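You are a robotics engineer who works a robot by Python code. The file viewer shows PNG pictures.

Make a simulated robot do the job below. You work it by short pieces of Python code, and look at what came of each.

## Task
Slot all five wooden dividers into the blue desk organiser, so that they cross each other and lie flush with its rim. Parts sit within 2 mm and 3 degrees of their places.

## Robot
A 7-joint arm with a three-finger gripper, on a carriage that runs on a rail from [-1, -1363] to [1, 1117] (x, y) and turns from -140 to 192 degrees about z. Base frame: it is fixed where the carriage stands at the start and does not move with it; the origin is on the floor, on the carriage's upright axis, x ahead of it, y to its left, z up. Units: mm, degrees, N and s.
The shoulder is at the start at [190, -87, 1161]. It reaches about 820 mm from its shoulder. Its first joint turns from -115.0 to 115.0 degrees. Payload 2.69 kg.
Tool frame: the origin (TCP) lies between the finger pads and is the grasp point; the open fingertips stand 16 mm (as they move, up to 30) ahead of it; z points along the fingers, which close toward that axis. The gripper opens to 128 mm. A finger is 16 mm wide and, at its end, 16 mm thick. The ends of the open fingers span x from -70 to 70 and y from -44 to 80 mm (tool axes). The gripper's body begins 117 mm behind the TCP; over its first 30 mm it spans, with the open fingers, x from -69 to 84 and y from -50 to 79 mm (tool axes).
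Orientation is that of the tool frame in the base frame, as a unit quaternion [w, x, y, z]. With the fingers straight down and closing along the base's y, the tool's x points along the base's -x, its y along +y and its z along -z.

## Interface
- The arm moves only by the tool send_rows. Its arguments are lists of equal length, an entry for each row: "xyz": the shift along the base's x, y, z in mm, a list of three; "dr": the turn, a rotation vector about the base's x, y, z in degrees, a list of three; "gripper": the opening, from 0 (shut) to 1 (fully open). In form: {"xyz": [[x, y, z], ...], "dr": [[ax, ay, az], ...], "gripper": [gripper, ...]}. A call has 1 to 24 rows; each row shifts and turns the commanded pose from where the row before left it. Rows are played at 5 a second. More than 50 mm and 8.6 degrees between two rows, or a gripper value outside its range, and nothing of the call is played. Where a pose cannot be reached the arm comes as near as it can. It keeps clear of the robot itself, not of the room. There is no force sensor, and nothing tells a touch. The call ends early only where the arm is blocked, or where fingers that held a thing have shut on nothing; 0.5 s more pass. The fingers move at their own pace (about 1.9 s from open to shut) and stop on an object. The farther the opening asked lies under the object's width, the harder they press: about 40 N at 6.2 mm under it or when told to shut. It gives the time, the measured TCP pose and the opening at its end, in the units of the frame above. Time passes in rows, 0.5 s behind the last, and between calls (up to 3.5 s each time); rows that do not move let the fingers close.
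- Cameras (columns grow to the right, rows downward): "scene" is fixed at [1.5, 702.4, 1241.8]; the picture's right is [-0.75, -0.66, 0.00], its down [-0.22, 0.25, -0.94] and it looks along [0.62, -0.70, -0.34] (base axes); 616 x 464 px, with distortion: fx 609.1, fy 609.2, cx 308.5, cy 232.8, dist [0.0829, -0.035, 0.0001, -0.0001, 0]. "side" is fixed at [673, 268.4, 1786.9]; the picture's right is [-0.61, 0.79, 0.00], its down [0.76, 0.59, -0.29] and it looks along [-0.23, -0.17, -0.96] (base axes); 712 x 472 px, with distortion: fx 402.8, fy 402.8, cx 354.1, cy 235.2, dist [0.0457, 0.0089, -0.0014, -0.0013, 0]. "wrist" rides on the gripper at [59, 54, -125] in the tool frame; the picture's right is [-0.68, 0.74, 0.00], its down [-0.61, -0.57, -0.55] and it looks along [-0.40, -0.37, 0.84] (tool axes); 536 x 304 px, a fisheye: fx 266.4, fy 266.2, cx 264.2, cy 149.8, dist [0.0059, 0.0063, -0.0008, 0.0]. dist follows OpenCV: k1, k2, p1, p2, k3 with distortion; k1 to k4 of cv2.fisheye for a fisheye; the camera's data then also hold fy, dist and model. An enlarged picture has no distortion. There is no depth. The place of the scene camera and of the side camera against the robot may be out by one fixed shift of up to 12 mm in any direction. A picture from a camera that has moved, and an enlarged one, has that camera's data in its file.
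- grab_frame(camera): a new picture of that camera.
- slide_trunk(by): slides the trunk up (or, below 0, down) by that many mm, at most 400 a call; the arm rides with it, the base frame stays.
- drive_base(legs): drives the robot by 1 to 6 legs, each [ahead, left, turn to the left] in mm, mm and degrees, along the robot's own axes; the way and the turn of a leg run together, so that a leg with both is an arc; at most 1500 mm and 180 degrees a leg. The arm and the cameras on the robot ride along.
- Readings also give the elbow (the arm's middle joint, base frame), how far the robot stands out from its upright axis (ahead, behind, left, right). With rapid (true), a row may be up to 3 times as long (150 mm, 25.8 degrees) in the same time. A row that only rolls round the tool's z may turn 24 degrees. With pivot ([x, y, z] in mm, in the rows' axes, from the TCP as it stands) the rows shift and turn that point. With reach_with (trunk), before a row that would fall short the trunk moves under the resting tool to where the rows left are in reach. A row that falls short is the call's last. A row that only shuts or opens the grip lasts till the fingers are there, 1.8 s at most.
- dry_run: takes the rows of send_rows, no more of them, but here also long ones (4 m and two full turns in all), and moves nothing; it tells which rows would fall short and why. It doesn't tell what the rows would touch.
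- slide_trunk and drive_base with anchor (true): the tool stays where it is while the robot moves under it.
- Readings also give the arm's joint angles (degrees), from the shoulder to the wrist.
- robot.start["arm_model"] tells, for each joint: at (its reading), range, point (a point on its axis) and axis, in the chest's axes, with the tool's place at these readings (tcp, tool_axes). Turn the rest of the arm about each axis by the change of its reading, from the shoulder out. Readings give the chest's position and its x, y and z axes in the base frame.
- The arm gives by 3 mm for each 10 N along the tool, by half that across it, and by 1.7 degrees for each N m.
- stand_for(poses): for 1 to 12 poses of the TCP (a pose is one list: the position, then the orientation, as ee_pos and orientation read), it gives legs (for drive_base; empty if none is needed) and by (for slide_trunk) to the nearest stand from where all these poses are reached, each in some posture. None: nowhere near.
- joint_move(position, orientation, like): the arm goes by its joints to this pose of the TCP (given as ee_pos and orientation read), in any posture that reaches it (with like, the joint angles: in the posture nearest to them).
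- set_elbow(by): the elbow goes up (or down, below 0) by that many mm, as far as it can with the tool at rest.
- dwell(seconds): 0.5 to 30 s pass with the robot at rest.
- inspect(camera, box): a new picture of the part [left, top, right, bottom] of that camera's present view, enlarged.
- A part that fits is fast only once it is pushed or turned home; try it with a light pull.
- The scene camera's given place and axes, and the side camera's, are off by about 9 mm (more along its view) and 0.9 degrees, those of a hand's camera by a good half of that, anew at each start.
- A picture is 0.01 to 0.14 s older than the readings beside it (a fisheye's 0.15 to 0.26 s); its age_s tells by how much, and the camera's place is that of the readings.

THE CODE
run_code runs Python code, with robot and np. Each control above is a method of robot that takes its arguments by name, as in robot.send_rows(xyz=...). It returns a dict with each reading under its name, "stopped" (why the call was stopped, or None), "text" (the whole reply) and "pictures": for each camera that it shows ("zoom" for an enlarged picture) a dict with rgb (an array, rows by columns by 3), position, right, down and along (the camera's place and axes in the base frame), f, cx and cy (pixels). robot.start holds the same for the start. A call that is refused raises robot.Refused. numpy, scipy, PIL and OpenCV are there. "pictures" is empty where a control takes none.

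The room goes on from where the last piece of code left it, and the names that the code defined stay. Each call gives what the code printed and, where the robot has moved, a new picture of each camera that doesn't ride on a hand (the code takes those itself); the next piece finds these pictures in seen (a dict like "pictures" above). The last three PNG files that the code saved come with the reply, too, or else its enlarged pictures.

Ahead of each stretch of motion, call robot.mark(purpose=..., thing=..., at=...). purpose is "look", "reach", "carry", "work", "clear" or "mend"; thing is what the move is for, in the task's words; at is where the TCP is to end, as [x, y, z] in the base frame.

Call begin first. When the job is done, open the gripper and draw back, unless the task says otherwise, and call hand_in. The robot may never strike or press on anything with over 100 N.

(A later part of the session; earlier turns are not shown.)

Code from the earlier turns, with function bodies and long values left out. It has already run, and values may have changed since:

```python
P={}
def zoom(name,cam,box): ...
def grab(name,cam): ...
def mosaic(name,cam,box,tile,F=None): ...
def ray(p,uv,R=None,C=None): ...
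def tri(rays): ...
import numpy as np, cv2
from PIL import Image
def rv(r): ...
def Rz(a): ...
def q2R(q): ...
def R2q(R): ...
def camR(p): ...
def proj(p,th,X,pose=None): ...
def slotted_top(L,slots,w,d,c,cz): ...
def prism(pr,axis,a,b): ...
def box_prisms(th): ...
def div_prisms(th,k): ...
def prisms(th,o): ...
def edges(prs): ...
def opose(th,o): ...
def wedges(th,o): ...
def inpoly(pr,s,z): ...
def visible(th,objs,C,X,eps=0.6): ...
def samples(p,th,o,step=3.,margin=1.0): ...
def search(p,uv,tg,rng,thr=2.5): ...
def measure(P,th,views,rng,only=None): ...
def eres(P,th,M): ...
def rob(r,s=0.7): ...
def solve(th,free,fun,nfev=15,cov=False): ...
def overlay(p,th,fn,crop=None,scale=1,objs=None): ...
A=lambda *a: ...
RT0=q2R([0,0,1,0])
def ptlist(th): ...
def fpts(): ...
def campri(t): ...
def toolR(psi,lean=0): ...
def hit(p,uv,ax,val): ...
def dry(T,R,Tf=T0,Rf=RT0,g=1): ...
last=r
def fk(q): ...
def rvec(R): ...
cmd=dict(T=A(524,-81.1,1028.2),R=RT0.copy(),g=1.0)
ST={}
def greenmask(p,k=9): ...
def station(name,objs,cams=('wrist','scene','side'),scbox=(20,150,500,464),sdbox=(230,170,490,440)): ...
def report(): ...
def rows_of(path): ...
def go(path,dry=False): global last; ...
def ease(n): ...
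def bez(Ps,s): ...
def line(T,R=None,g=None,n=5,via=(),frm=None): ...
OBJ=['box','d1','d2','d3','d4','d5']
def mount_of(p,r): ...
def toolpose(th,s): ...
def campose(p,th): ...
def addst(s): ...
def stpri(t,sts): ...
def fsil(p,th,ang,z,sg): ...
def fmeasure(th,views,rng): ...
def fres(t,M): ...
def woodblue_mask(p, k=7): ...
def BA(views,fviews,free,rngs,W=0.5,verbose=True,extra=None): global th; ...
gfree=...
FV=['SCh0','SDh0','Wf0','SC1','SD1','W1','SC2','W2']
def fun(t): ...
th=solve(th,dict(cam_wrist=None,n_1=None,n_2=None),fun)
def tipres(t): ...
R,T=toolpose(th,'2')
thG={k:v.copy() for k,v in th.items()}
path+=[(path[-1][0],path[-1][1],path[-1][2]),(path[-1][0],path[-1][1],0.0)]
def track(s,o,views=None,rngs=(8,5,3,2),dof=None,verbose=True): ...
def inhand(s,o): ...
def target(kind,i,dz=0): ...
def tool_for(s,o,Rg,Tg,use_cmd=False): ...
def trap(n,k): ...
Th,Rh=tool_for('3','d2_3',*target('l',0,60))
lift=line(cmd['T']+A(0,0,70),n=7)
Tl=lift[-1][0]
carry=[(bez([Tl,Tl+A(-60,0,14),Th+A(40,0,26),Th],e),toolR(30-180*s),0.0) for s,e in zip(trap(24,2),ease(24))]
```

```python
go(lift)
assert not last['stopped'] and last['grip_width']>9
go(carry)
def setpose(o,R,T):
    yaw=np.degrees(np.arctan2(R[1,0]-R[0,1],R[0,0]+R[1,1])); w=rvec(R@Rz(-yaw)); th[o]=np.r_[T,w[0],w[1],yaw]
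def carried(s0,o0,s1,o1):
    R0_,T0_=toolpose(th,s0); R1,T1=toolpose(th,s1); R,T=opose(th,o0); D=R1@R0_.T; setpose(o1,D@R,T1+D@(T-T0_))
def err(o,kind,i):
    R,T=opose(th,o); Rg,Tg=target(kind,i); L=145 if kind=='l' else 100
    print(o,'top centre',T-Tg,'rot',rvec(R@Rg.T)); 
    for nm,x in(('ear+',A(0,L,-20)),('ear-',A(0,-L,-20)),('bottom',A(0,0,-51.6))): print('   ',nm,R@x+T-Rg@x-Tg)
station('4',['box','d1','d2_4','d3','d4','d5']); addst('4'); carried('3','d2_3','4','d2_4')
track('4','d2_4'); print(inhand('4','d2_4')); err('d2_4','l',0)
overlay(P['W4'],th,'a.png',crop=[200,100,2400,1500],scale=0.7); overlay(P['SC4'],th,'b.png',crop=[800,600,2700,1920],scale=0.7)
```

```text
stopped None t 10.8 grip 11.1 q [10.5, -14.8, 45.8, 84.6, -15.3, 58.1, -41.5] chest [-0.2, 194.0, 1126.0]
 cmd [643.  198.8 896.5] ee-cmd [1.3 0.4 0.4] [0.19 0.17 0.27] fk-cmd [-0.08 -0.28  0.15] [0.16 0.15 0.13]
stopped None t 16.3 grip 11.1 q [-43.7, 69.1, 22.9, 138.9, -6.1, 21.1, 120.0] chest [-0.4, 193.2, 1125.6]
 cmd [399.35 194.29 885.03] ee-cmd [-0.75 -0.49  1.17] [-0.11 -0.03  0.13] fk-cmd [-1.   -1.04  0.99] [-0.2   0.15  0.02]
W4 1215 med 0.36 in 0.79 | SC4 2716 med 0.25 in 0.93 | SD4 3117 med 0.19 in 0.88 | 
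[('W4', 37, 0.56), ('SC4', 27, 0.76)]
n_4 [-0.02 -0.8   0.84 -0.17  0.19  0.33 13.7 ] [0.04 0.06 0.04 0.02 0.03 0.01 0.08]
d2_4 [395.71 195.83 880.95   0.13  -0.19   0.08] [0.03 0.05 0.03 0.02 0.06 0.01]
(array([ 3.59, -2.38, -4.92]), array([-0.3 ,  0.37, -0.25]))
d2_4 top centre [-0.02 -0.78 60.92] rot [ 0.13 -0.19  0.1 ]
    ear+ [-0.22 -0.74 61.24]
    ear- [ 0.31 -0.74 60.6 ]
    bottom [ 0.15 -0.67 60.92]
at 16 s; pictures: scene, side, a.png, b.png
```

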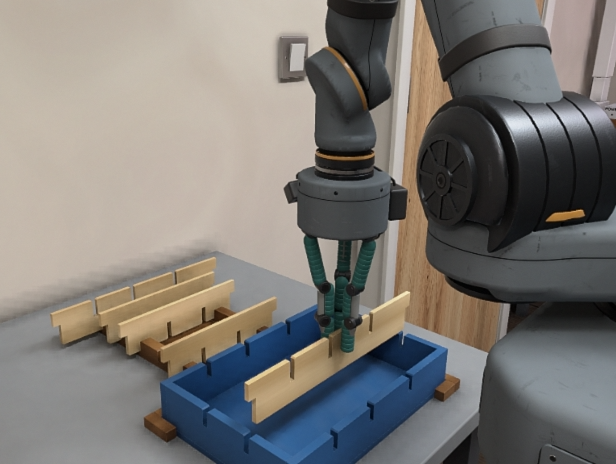

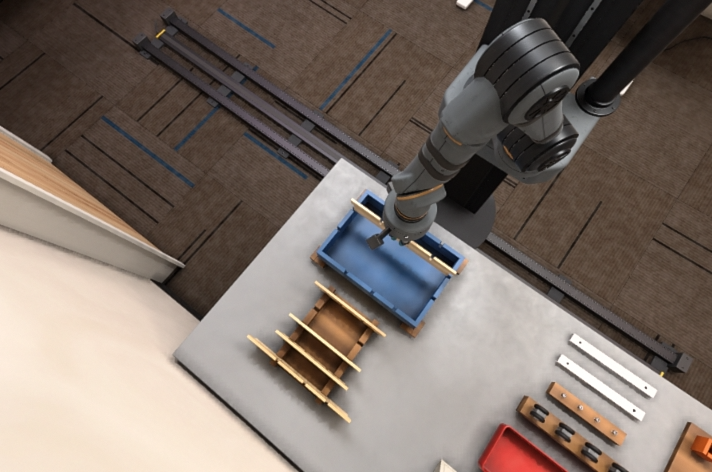

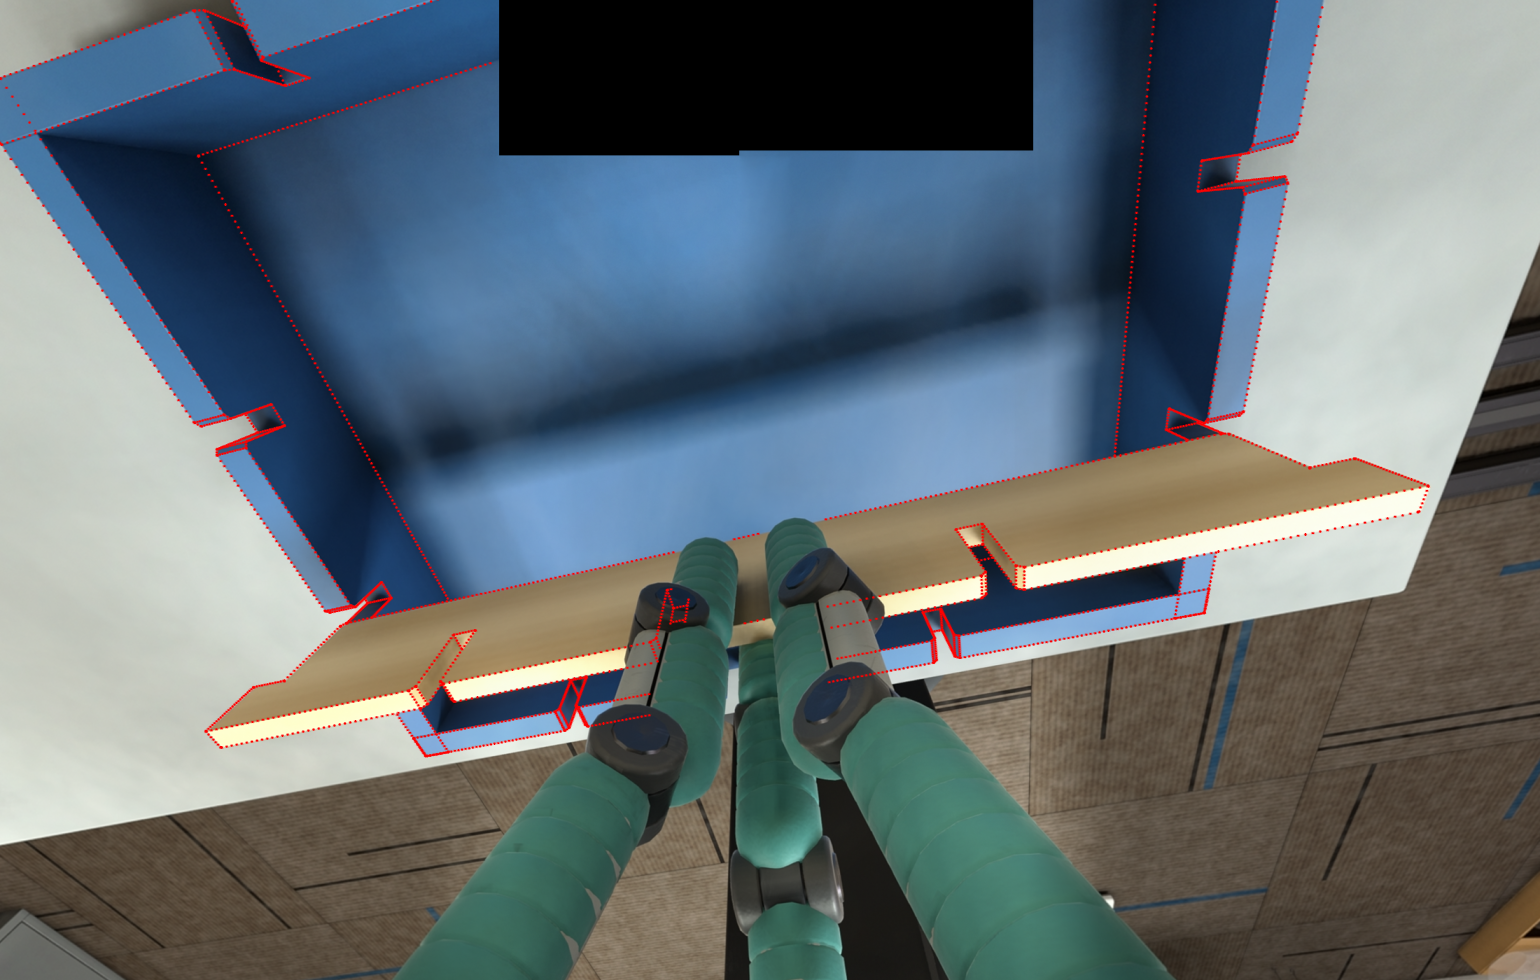

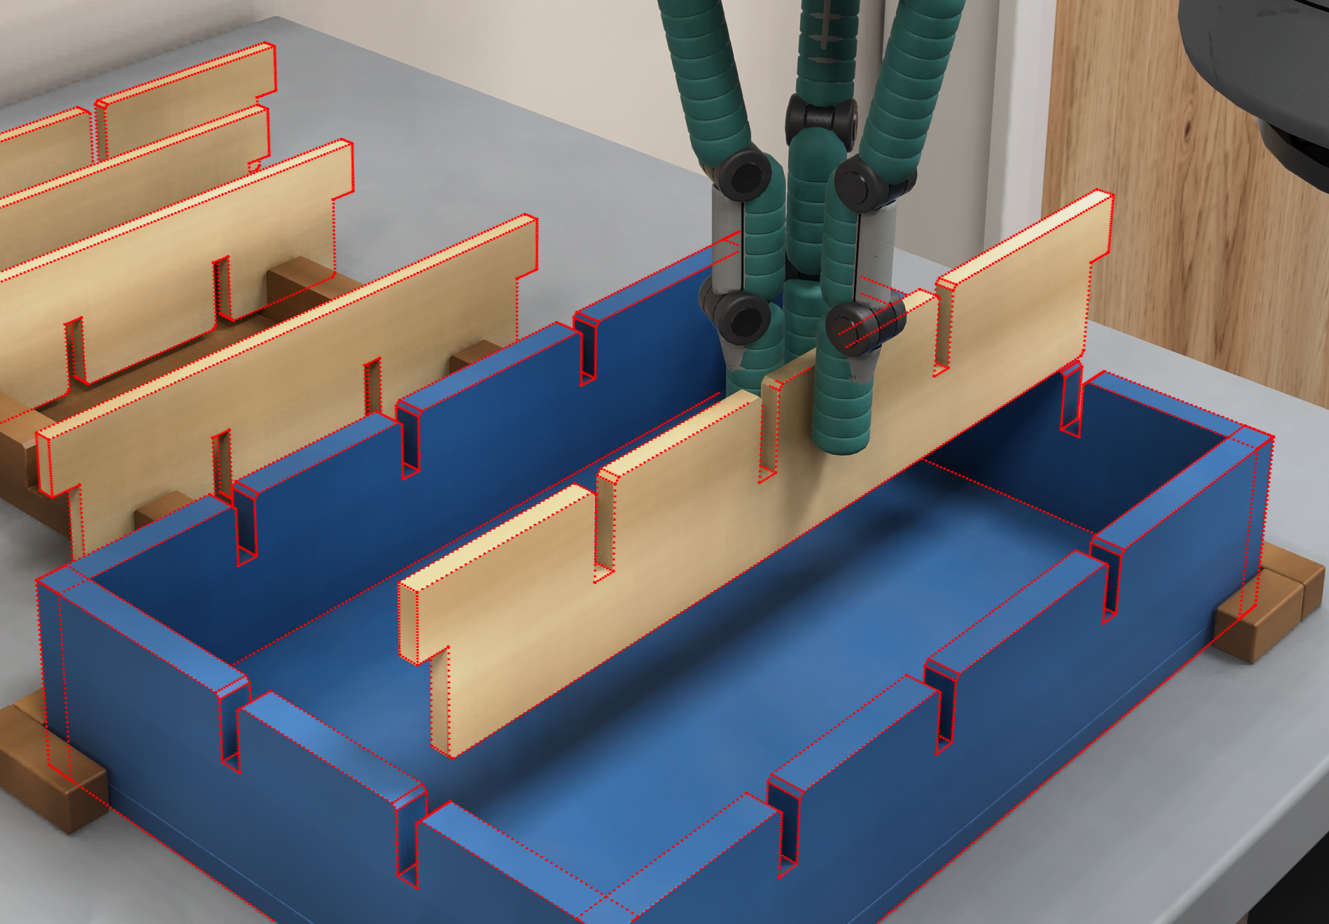

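```python
def corrected(s,o,kind,i,dz,gain=1.0,tilt=False):
    R,T=opose(th,o); Rg,Tg=target(kind,i,dz); w=rvec(Rg@R.T)*gain
    if not tilt: w[:2]=0
    D=rv(w); ref=A(0,0,-25); pr=R@ref+T; pg=Rg@ref+Tg; d=pg-pr; d[:2]*=gain
    return pr+d+D@(ST[s]['T']-pr),D@ST[s]['R']
def descend(T,R,n,k=2):
    w=rvec(R@cmd['R'].T); out=[]
    for j,s in enumerate(ease(n)):
        a=min(1,(j+1)/k); out.append((cmd['T']+(T-cmd['T'])*A(a,a,s),rv(w*a)@cmd['R'],cmd['g']))
    return out
go(descend(*corrected('4','d2_4','l',0,0),8),dry=True)
go(descend(*corrected('4','d2_4','l',0,23),8))
station('5',['box','d1','d2_5','d3','d4','d5']); addst('5'); carried('4','d2_4','5','d2_5')
track('5','d2_5'); print(inhand('5','d2_5')); err('d2_5','l',0)
overlay(P['W5'],th,'a.png',crop=[200,300,2400,1400],scale=0.6)
```

```text
8 rows; max 11.7 0.1
every row is in reach
stopped None t 18.1 grip 11.1 q [-49.7, 76.0, 32.5, 135.9, -4.7, 13.6, 121.4] chest [-0.5, 193.5, 1125.6]
 cmd [399.28 195.01 847.11] ee-cmd [-1.18 -0.91  0.69] [-0.14  0.08  0.23] fk-cmd [-1.92 -0.15  0.55] [-0.16  0.27  0.25]
W5 1071 med 0.25 in 0.89 | SC5 2700 med 0.25 in 0.93 | SD5 3051 med 0.20 in 0.80 | 
[('W5', 38, 0.51), ('SC5', 25, 0.68)]
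n_5 [-0.21 -0.49  2.03 -0.22  0.23  0.3  13.71] [0.03 0.05 0.03 0.02 0.02 0.01 0.08]
d2_5 [394.96 197.54 843.39  -0.03  -0.22   0.06] [0.03 0.06 0.03 0.02 0.06 0.01]
(array([ 4.09, -3.06, -5.76]), array([-0.19,  0.45, -0.14]))
d2_5 top centre [-0.77  0.92 23.35] rot [-0.03 -0.22  0.09]
    ear+ [-0.92  0.91 23.28]
    ear- [-0.47  0.91 23.42]
    bottom [-0.57  0.9  23.35]
at 18 s; pictures: scene, side, a.png
```

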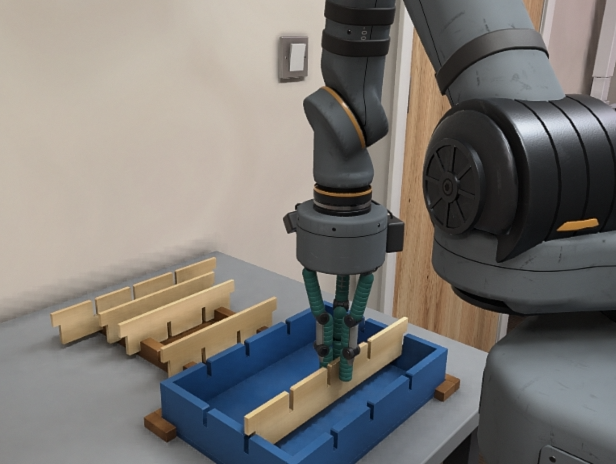

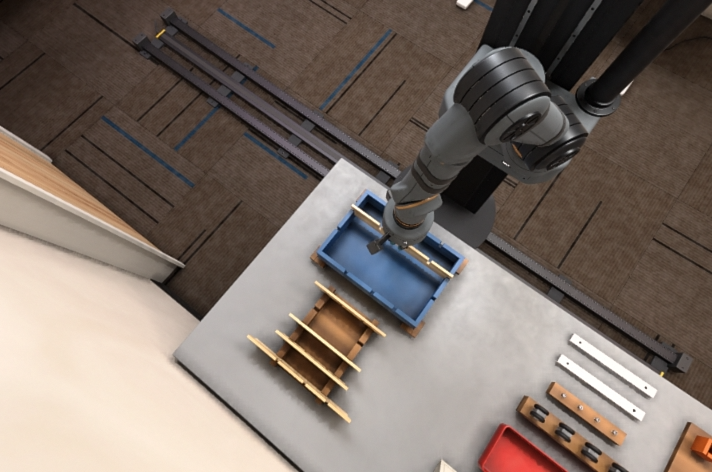

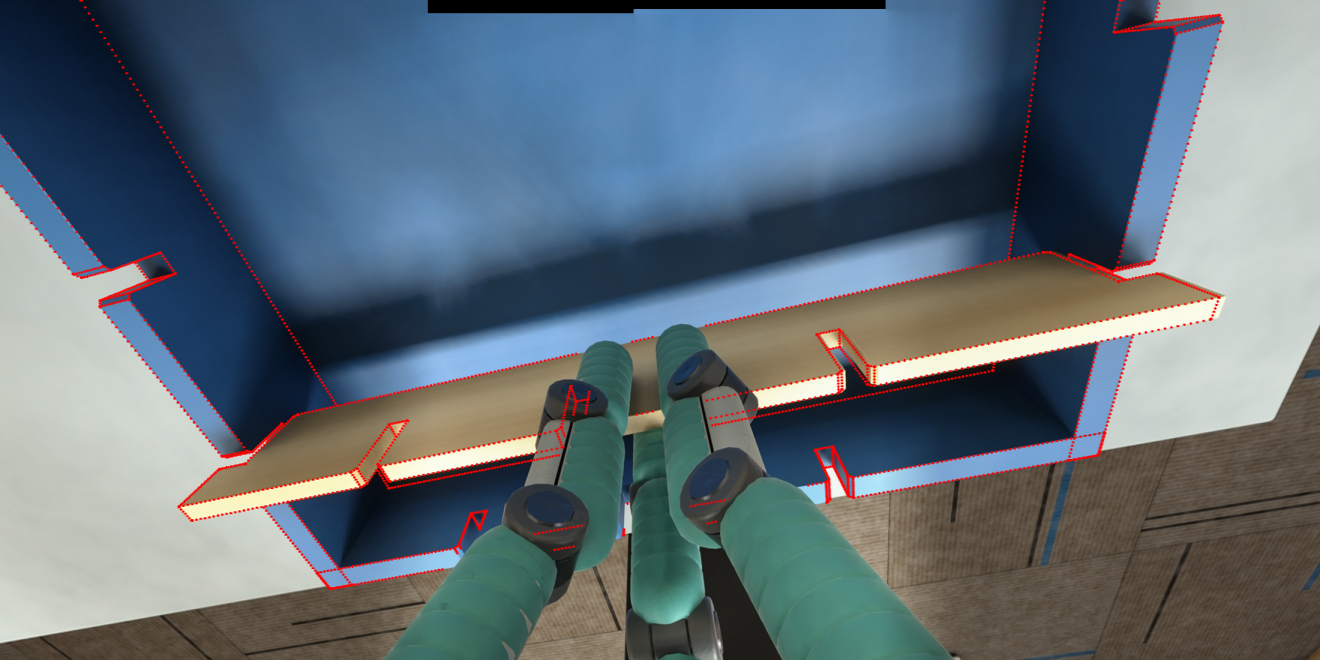

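```python
carried('4','d2_4','5','d2_5')
track('5','d2_5',rngs=(4,3,2,2)); print(inhand('5','d2_5')); err('d2_5','l',0)
overlay(P['W5'],th,'a.png',crop=[1500,600,2400,1100],scale=1.3)
```

```text
W5 1065 med 0.26 in 0.89 | SC5 2690 med 0.24 in 0.93 | SD5 3056 med 0.20 in 0.80 | 
[('W5', 38, 0.5), ('SC5', 25, 0.68)]
n_5 [-0.21 -0.5   2.03 -0.22  0.23  0.31 13.7 ] [0.03 0.05 0.03 0.02 0.02 0.01 0.08]
d2_5 [394.96 197.46 843.39  -0.03  -0.22   0.06] [0.03 0.06 0.03 0.02 0.06 0.01]
(array([ 4.08, -2.98, -5.75]), array([-0.19,  0.45, -0.14]))
d2_5 top centre [-0.77  0.85 23.35] rot [-0.03 -0.22  0.09]
    ear+ [-0.92  0.84 23.29]
    ear- [-0.47  0.84 23.42]
    bottom [-0.57  0.82 23.35]
at 18 s; pictures: a.png
```

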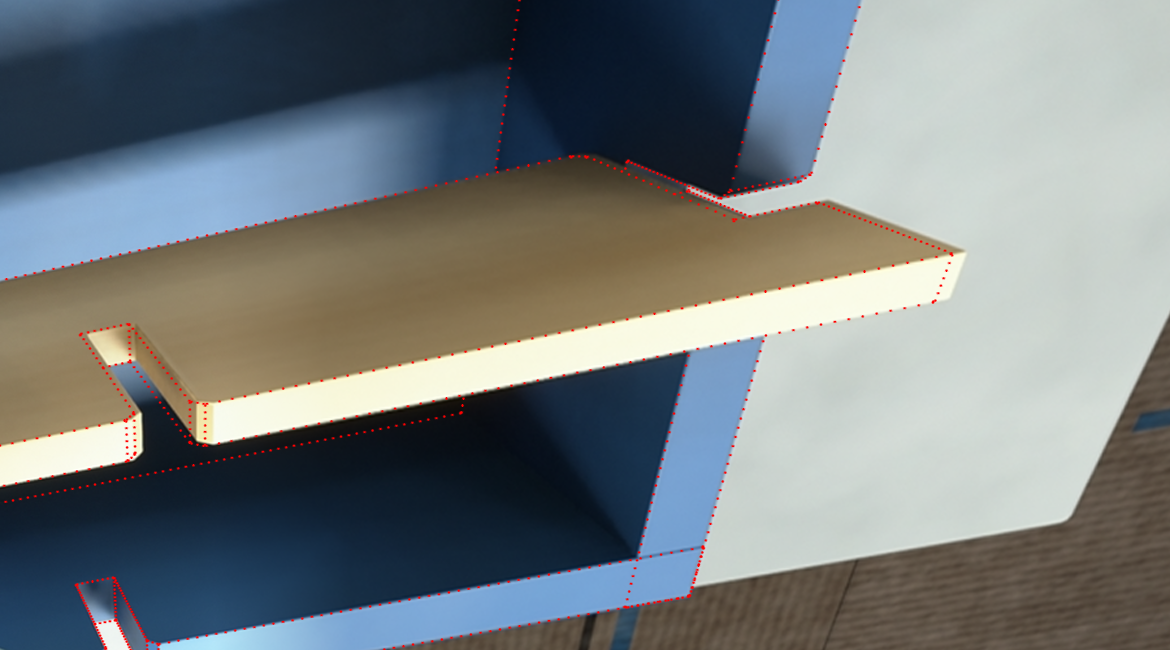

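```python
a=cv2.cvtColor(P['W4']['rgb'],cv2.COLOR_RGB2GRAY); b=cv2.cvtColor(P['W5']['rgb'],cv2.COLOR_RGB2GRAY)
print(P['W4']['cx'],P['W5']['cx'],P['W4']['cy'],P['W5']['cy'])
Image.fromarray(np.dstack([a,b,b])[650:1250,400:2350]).save('b.png')
th['d2_5'][1]-=1.2
track('5','d2_5',rngs=(8,6,4,3,2,2)); print(inhand('5','d2_5')); err('d2_5','l',0)
overlay(P['W5'],th,'a.png',crop=[400,500,2400,1350],scale=0.9); overlay(P['SC5'],th,'c.png',crop=[1200,1000,2600,1920],scale=1)
```

```text
1279.0 1279.0 1028.0 1028.0
W5 1072 med 0.25 in 0.89 | SC5 2702 med 0.25 in 0.93 | SD5 3048 med 0.20 in 0.81 | 
[('W5', 38, 0.5), ('SC5', 25, 0.68)]
n_5 [-0.21 -0.5   2.03 -0.22  0.23  0.3  13.7 ] [0.03 0.05 0.03 0.02 0.02 0.01 0.08]
d2_5 [394.95 197.55 843.39  -0.03  -0.22   0.06] [0.03 0.06 0.03 0.02 0.06 0.01]
(array([ 4.09, -3.07, -5.76]), array([-0.19,  0.45, -0.14]))
d2_5 top centre [-0.77  0.94 23.35] rot [-0.03 -0.22  0.09]
    ear+ [-0.93  0.93 23.28]
    ear- [-0.47  0.93 23.43]
    bottom [-0.58  0.91 23.35]
at 18 s; pictures: b.png, a.png, c.png
```

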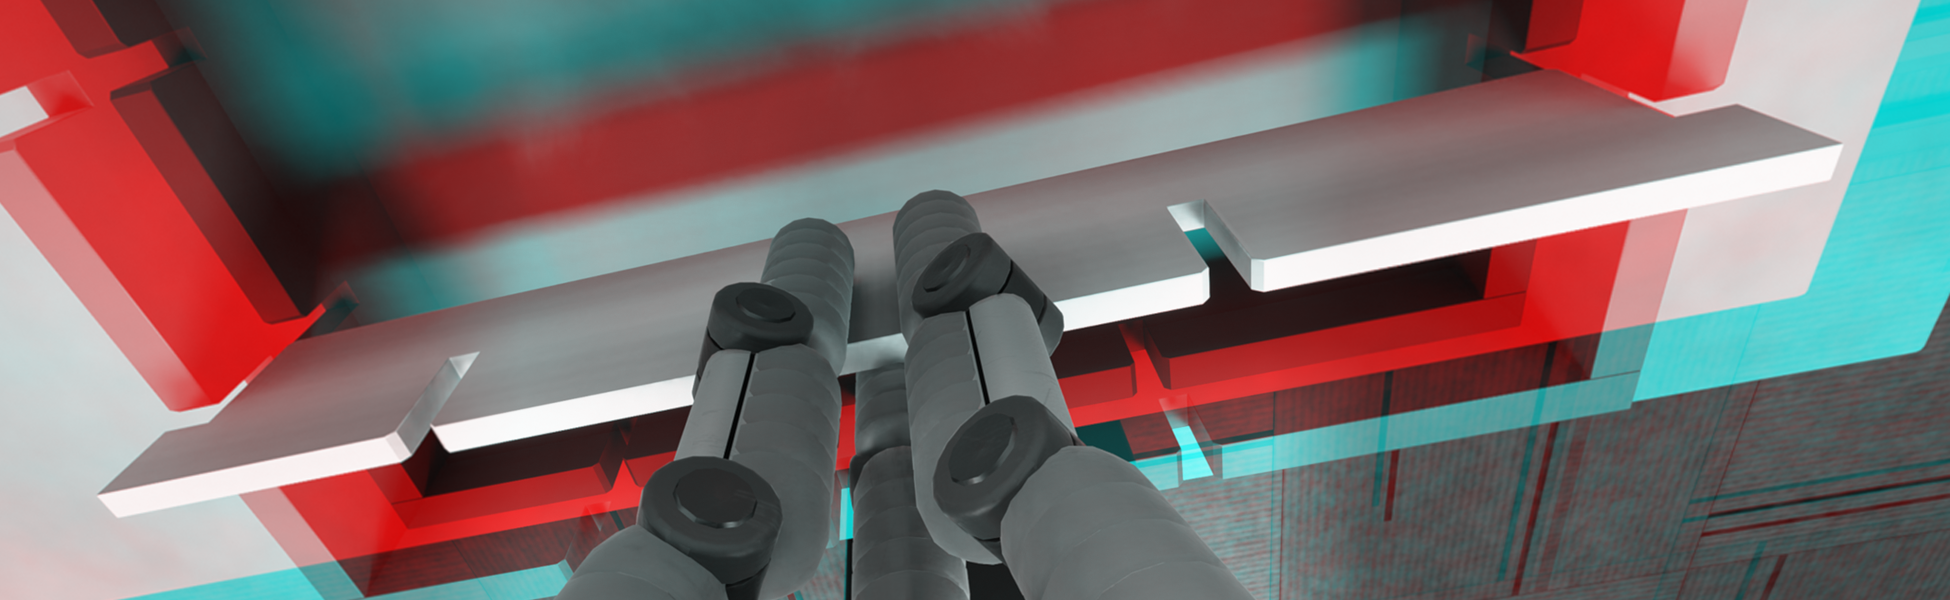

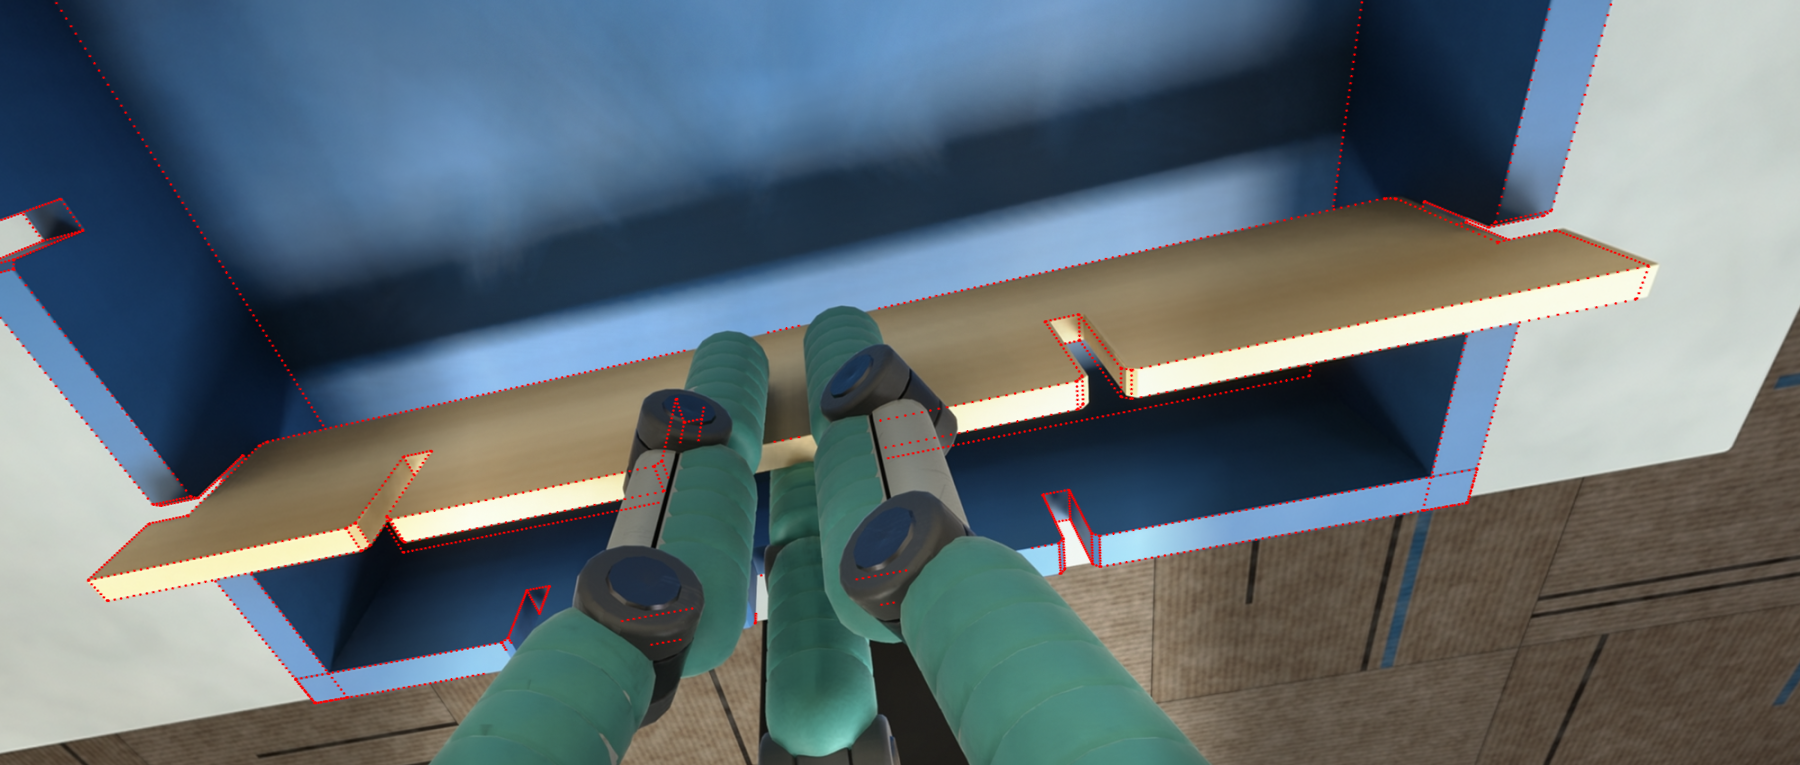

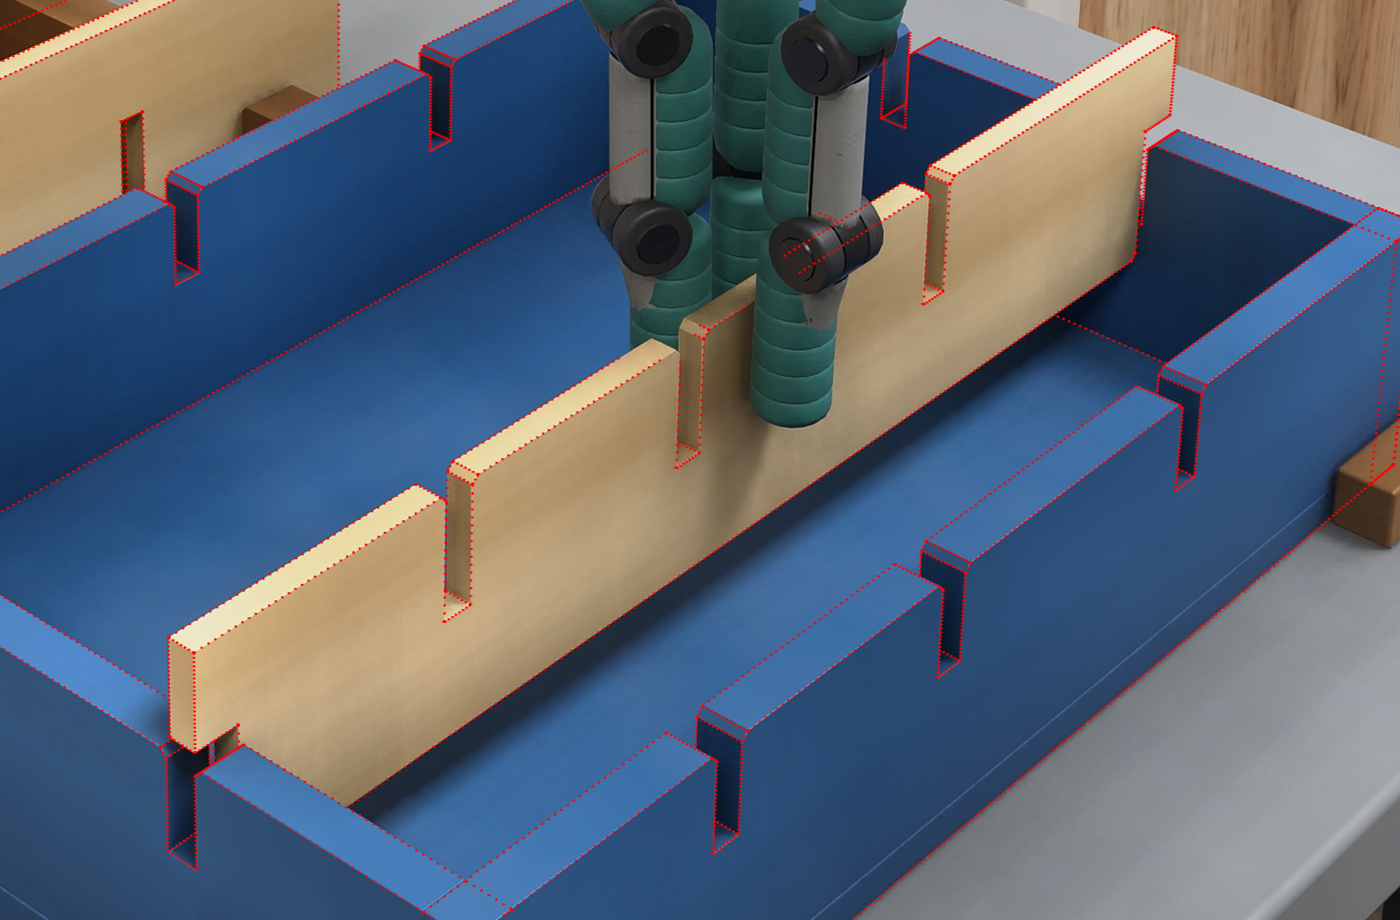

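```python
def track2(s,o,rngs=(6,4,3,2,2),verbose=True,others=()):
    views=[v for v in('W'+s,'SC'+s,'SD'+s) if v in P]
    fr={'n_'+s:None,'box':[0,1,5]}
    for k in ([o] if isinstance(o,str) else o): fr[k]=None
    return BA(views,[v for v in views if v[:2]!='SD'],fr,rngs,verbose=verbose)
addst('5'); carried('4','d2_4','5','d2_5')
track2('5','d2_5'); print(inhand('5','d2_5')); err('d2_5','l',0)
M=measure(P,th,['W5','SC5','SD5'],3)
for m,e in zip(M,eres(P,th,M)): print(m['v'],m['o'],len(e),np.median(abs(e)).round(2),(abs(e)<.8).mean().round(2))
a=cv2.cvtColor(P['SD4']['rgb'],cv2.COLOR_RGB2GRAY); b=cv2.cvtColor(P['SD5']['rgb'],cv2.COLOR_RGB2GRAY)
Image.fromarray(np.dstack([a,b,b])[100:1100,450:1500]).save('b.png')
overlay(P['W5'],th,'a.png',crop=[400,500,2400,1350],scale=0.8)
```

```text
W5 1072 med 0.26 in 0.89 | SC5 2700 med 0.22 in 0.94 | SD5 3049 med 0.20 in 0.81 | 
[('W5', 38, 0.5), ('SC5', 25, 0.72)]
n_5 [-0.18 -0.54  2.03 -0.22  0.23  0.31 13.7 ] [0.03 0.05 0.03 0.02 0.02 0.01 0.08]
box [435.65 196.55 820.04   0.     0.    -0.02] [0.02 0.02 0.   0.   0.   0.01]
d2_5 [394.97 197.5  843.37  -0.03  -0.22   0.07] [0.03 0.06 0.03 0.02 0.06 0.01]
(array([ 4.09, -3.06, -5.78]), array([-0.2 ,  0.45, -0.14]))
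d2_5 top centre [-0.78  0.93 23.33] rot [-0.03 -0.22  0.09]
    ear+ [-0.92  0.92 23.27]
    ear- [-0.48  0.92 23.4 ]
    bottom [-0.58  0.91 23.33]
W5 box 768 0.25 0.87
W5 d2_5 315 0.27 0.89
SC5 box 1186 0.24 0.93
SC5 d1 255 0.26 1.0
SC5 d2_5 378 0.18 0.84
SC5 d3 311 0.23 0.94
SC5 d4 216 0.18 0.97
SC5 d5 360 0.24 0.98
SD5 box 1414 0.2 0.88
SD5 d1 279 0.15 0.91
SD5 d2_5 384 1.51 0.1
SD5 d3 280 0.21 0.76
SD5 d4 280 0.11 0.94
SD5 d5 432 0.15 0.94
at 18 s; pictures: b.png, a.png
```

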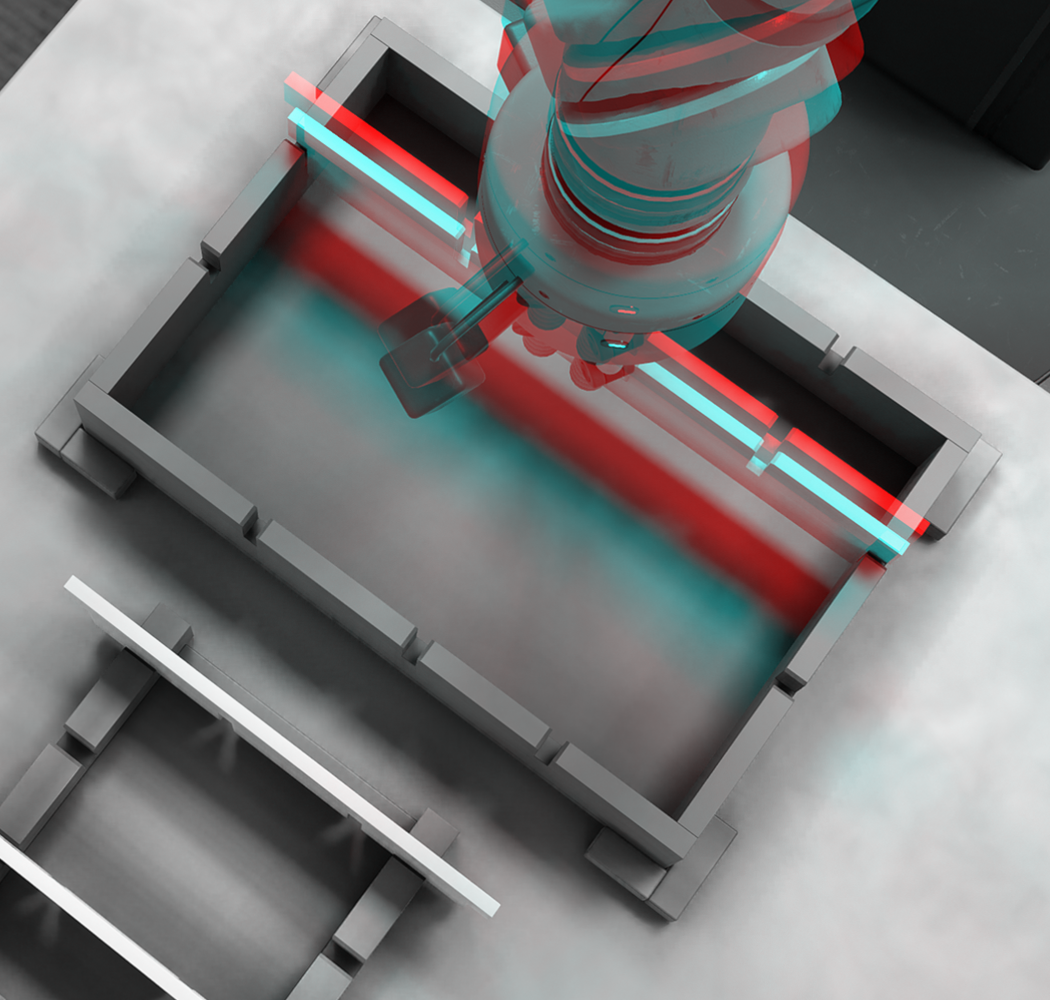

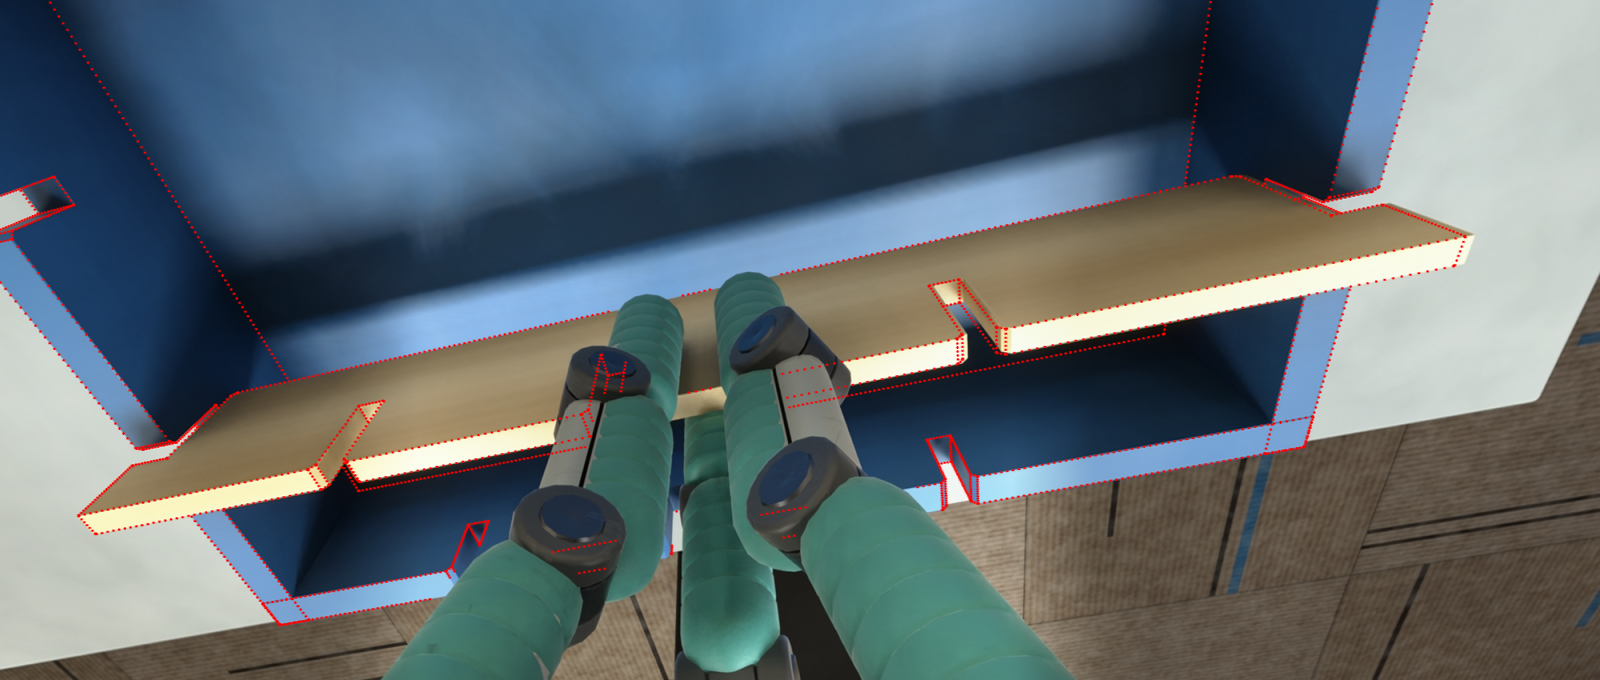

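```python
old=P['W5']['rgb'].copy(); print(P['W5'].get('age_s'))
th['box']=thG['box'].copy()
station('5',['box','d1','d2_5','d3','d4','d5']); addst('5'); carried('4','d2_4','5','d2_5')
print(np.abs(old.astype(int)-P['W5']['rgb']).mean(),P['W5'].get('age_s'))
track('5','d2_5',views=['SC5','SD5']); err('d2_5','l',0)
track('5','d2_5'); print(inhand('5','d2_5')); err('d2_5','l',0)
```

```text
0.188
3.8950672131409347 0.188
SC5 2711 med 0.24 in 0.94 | SD5 3058 med 0.17 in 0.90 | 
[('SC5', 26, 0.56)]
n_5 [-0.54 -0.27  0.59 -0.13  0.1   0.23 13.55] [0.3  0.34 0.39 0.08 0.08 0.08 0.29]
d2_5 [395.52 196.98 842.82  -0.06  -0.12   0.04] [0.05 0.06 0.05 0.03 0.07 0.02]
d2_5 top centre [-0.2   0.36 22.79] rot [-0.06 -0.12  0.06]
    ear+ [-0.32  0.34 22.63]
    ear- [-0.    0.34 22.94]
    bottom [-0.09  0.31 22.79]
W5 1081 med 0.25 in 0.88 | SC5 2701 med 0.25 in 0.93 | SD5 3048 med 0.20 in 0.80 | 
[('W5', 38, 0.51), ('SC5', 25, 0.65)]
n_5 [-0.21 -0.49  2.03 -0.22  0.23  0.31 13.71] [0.03 0.05 0.03 0.02 0.02 0.01 0.08]
d2_5 [394.96 197.54 843.39  -0.03  -0.22   0.06] [0.03 0.06 0.03 0.02 0.06 0.01]
(array([ 4.09, -3.06, -5.76]), array([-0.19,  0.45, -0.14]))
d2_5 top centre [-0.77  0.92 23.35] rot [-0.03 -0.22  0.09]
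    ear+ [-0.92  0.91 23.28]
    ear- [-0.47  0.91 23.43]
    bottom [-0.58  0.9  23.35]
at 18 s; pictures: 448_zoom.png, 449_zoom.png, 450_zoom.png
```

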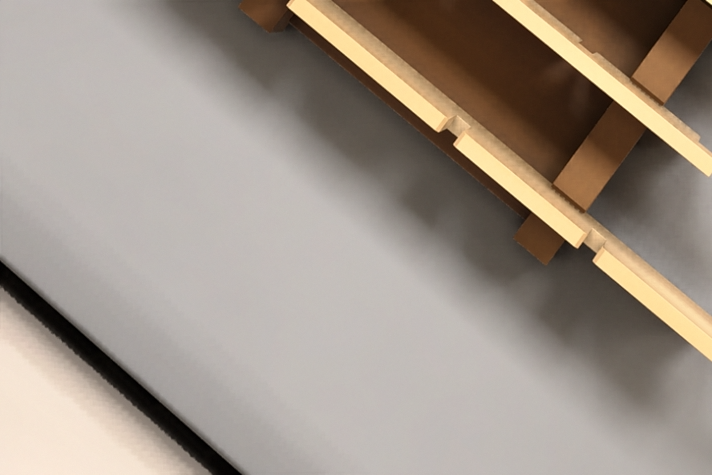

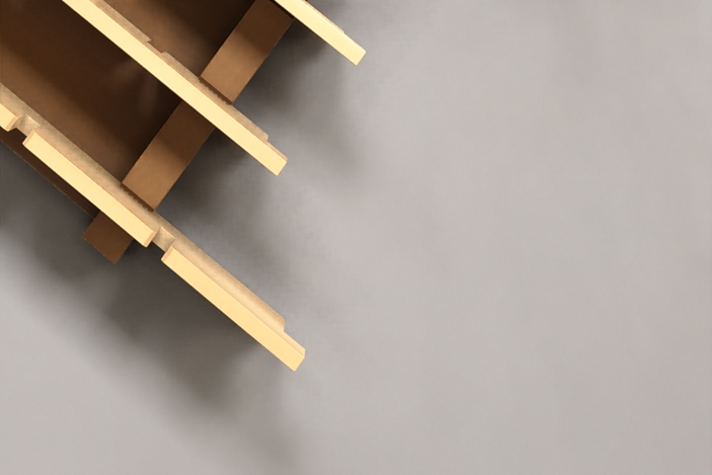

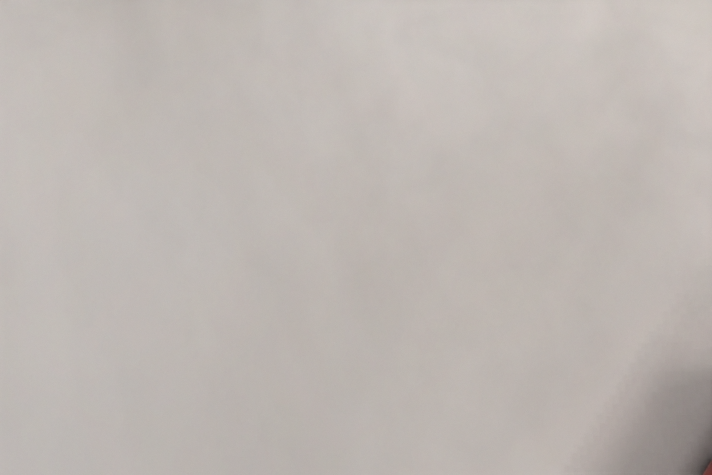

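```python
addst('5'); carried('4','d2_4','5','d2_5'); track('5','d2_5',views=['SC5','SD5'],verbose=False)
def hold(path,n=1): return path+[path[-1]]*n
T,R=corrected('5','d2_5','l',0,-0.3,gain=0.8)
robot.mark(purpose='carry',thing='first long wooden divider',at=[float(v) for v in T])
go(hold(descend(T,R,7)))
station('6',['box','d1','d2_6','d3','d4','d5']); addst('6'); carried('4','d2_4','6','d2_6')
track('6','d2_6'); print(inhand('6','d2_6')); err('d2_6','l',0)
overlay(P['SC6'],th,'a.png',crop=[1200,1000,2600,1920],scale=0.8)
```

```text
stopped None t 19.8 grip 11.1 q [-50.5, 76.9, 37.6, 135.0, -3.8, 8.6, 122.9] chest [-0.7, 193.6, 1125.6]
 cmd [399.4  194.74 824.03] ee-cmd [-1.   -0.74  0.37] [-0.11 -0.03  0.28] fk-cmd [-1.05 -0.04  1.04] [-0.17  0.14  0.34]
W6 1039 med 0.25 in 0.87 | SC6 2654 med 0.24 in 0.94 | SD6 3063 med 0.17 in 0.90 | 
[('W6', 38, 0.4), ('SC6', 26, 0.73)]
n_6 [ 0.1  -0.35  1.27 -0.21  0.18  0.31 13.75] [0.02 0.04 0.02 0.02 0.02 0.01 0.08]
d2_6 [395.7  196.77 820.08  -0.03  -0.14   0.02] [0.03 0.05 0.03 0.02 0.05 0.01]
(array([ 3.79, -2.41, -5.22]), array([-0.19,  0.32, -0.14]))
d2_6 top centre [-0.03  0.15  0.05] rot [-0.03 -0.14  0.05]
    ear+ [-0.1   0.14 -0.02]
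    ear- [0.14 0.14 0.11]
    bottom [0.1  0.13 0.05]
at 20 s; pictures: scene, side, a.png
```

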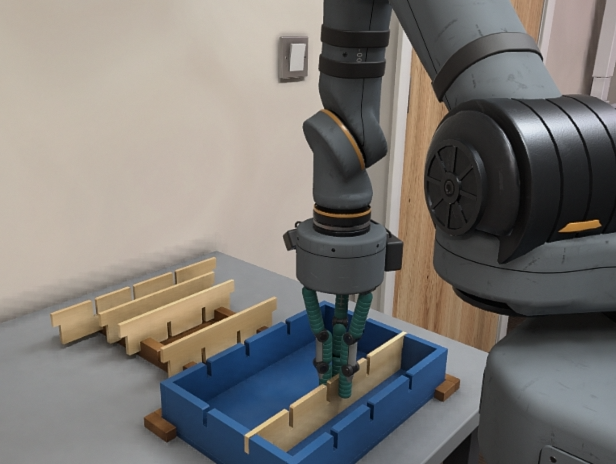

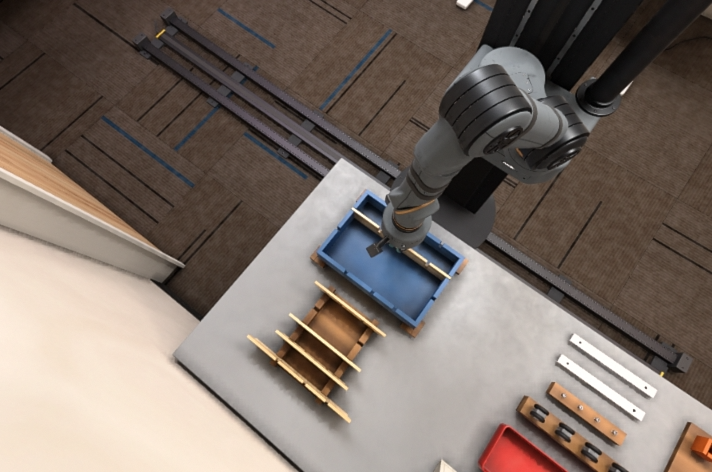

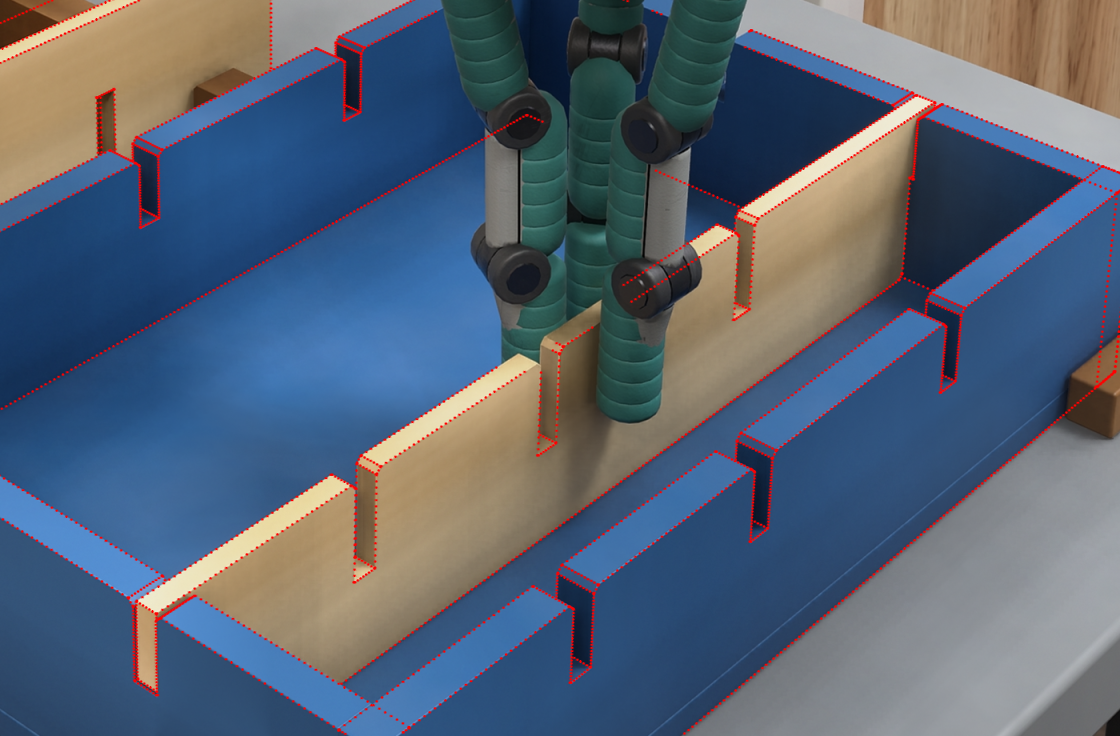

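```python
print('table far corner',hit(P['SC0'],(1196,98),2,760),'wall foot',hit(P['Wf0'],(900,460),2,0))
def grasp_pose(o,psi,lean,dy):
    R=toolR(psi,lean); L=rv([0,-lean,0]); c=th[o][:3]
    bot=A(c[0]+7.75*np.tan(np.radians(lean)),c[1]+dy,c[2]-51.6+3*np.sin(np.radians(lean)))
    return bot+L@A(-3.6,0,56.6),R,L[:,2]
Tg,Rg,up=grasp_pose('d5',-90,9.5,-2.3); print(Tg,Tg+280*up)
def leave(T,R,g0,g1,n,h=45,top=915):
    a=[(cmd['T'].copy(),cmd['R'].copy(),g0/128)]
    S0=cmd['T']; w=rvec(R@cmd['R'].T); u=-R[:,2]
    # straight up out of the slots, then one arc to the next hover
    pts_=[S0+A(0,0,z) for z in np.linspace(0,h*0.7,30)]+[bez([S0+A(0,0,h*0.7),A(S0[0],S0[1],top),T+u*(top-T[2]),T],s) for s in np.linspace(0,1,300)[1:]]
    pts_=np.array(pts_); d=np.r_[0,np.cumsum(np.linalg.norm(np.diff(pts_,axis=0),axis=1))]
    for s in ease(n):
        x=s*d[-1]; f=np.clip((x-h)/(d[-1]-h),0,1)
        a.append((A(*[np.interp(x,d,pts_[:,i]) for i in range(3)]),rv(w*f)@cmd['R'],(g1 if x>h else g0)/128))
    return a
path=hold(leave(Tg+42*up,Rg,26,36,19))
for p_ in path: print(p_[0],end=' ')
go(path,dry=True)
go(path+line(Tg,n=4,frm=path[-1]),dry=True)
```

```text
table far corner [936.67 -80.9  760.  ] wall foot [ 952.65 -315.9     0.  ]
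[779.51 194.15 826.  ] [ 733.3   194.15 1102.16]
[399.4  194.74 824.03] [399.4  194.74 826.94] [399.4  194.74 835.59] [399.4  194.74 849.75] [404.87 194.73 867.5 ] [425.15 194.7  879.78] [451.71 194.65 887.95] [482.15 194.6  893.76] [515.24 194.55 897.78] [549.92 194.5  900.29] [585.15 194.44 901.4 ] [619.91 194.38 901.23] [653.22 194.33 899.83] [684.11 194.28 897.27] [711.68 194.24 893.6 ] [735.08 194.2  888.88] [753.47 194.17 883.15] [765.96 194.15 876.56] [771.68 194.15 870.18] [772.58 194.15 867.42] [772.58 194.15 867.42] 21 rows; max 35.2 5.6
every row is in reach
25 rows; max 35.2 5.6
every row is in reach
at 20 s; pictures: scene, side
```

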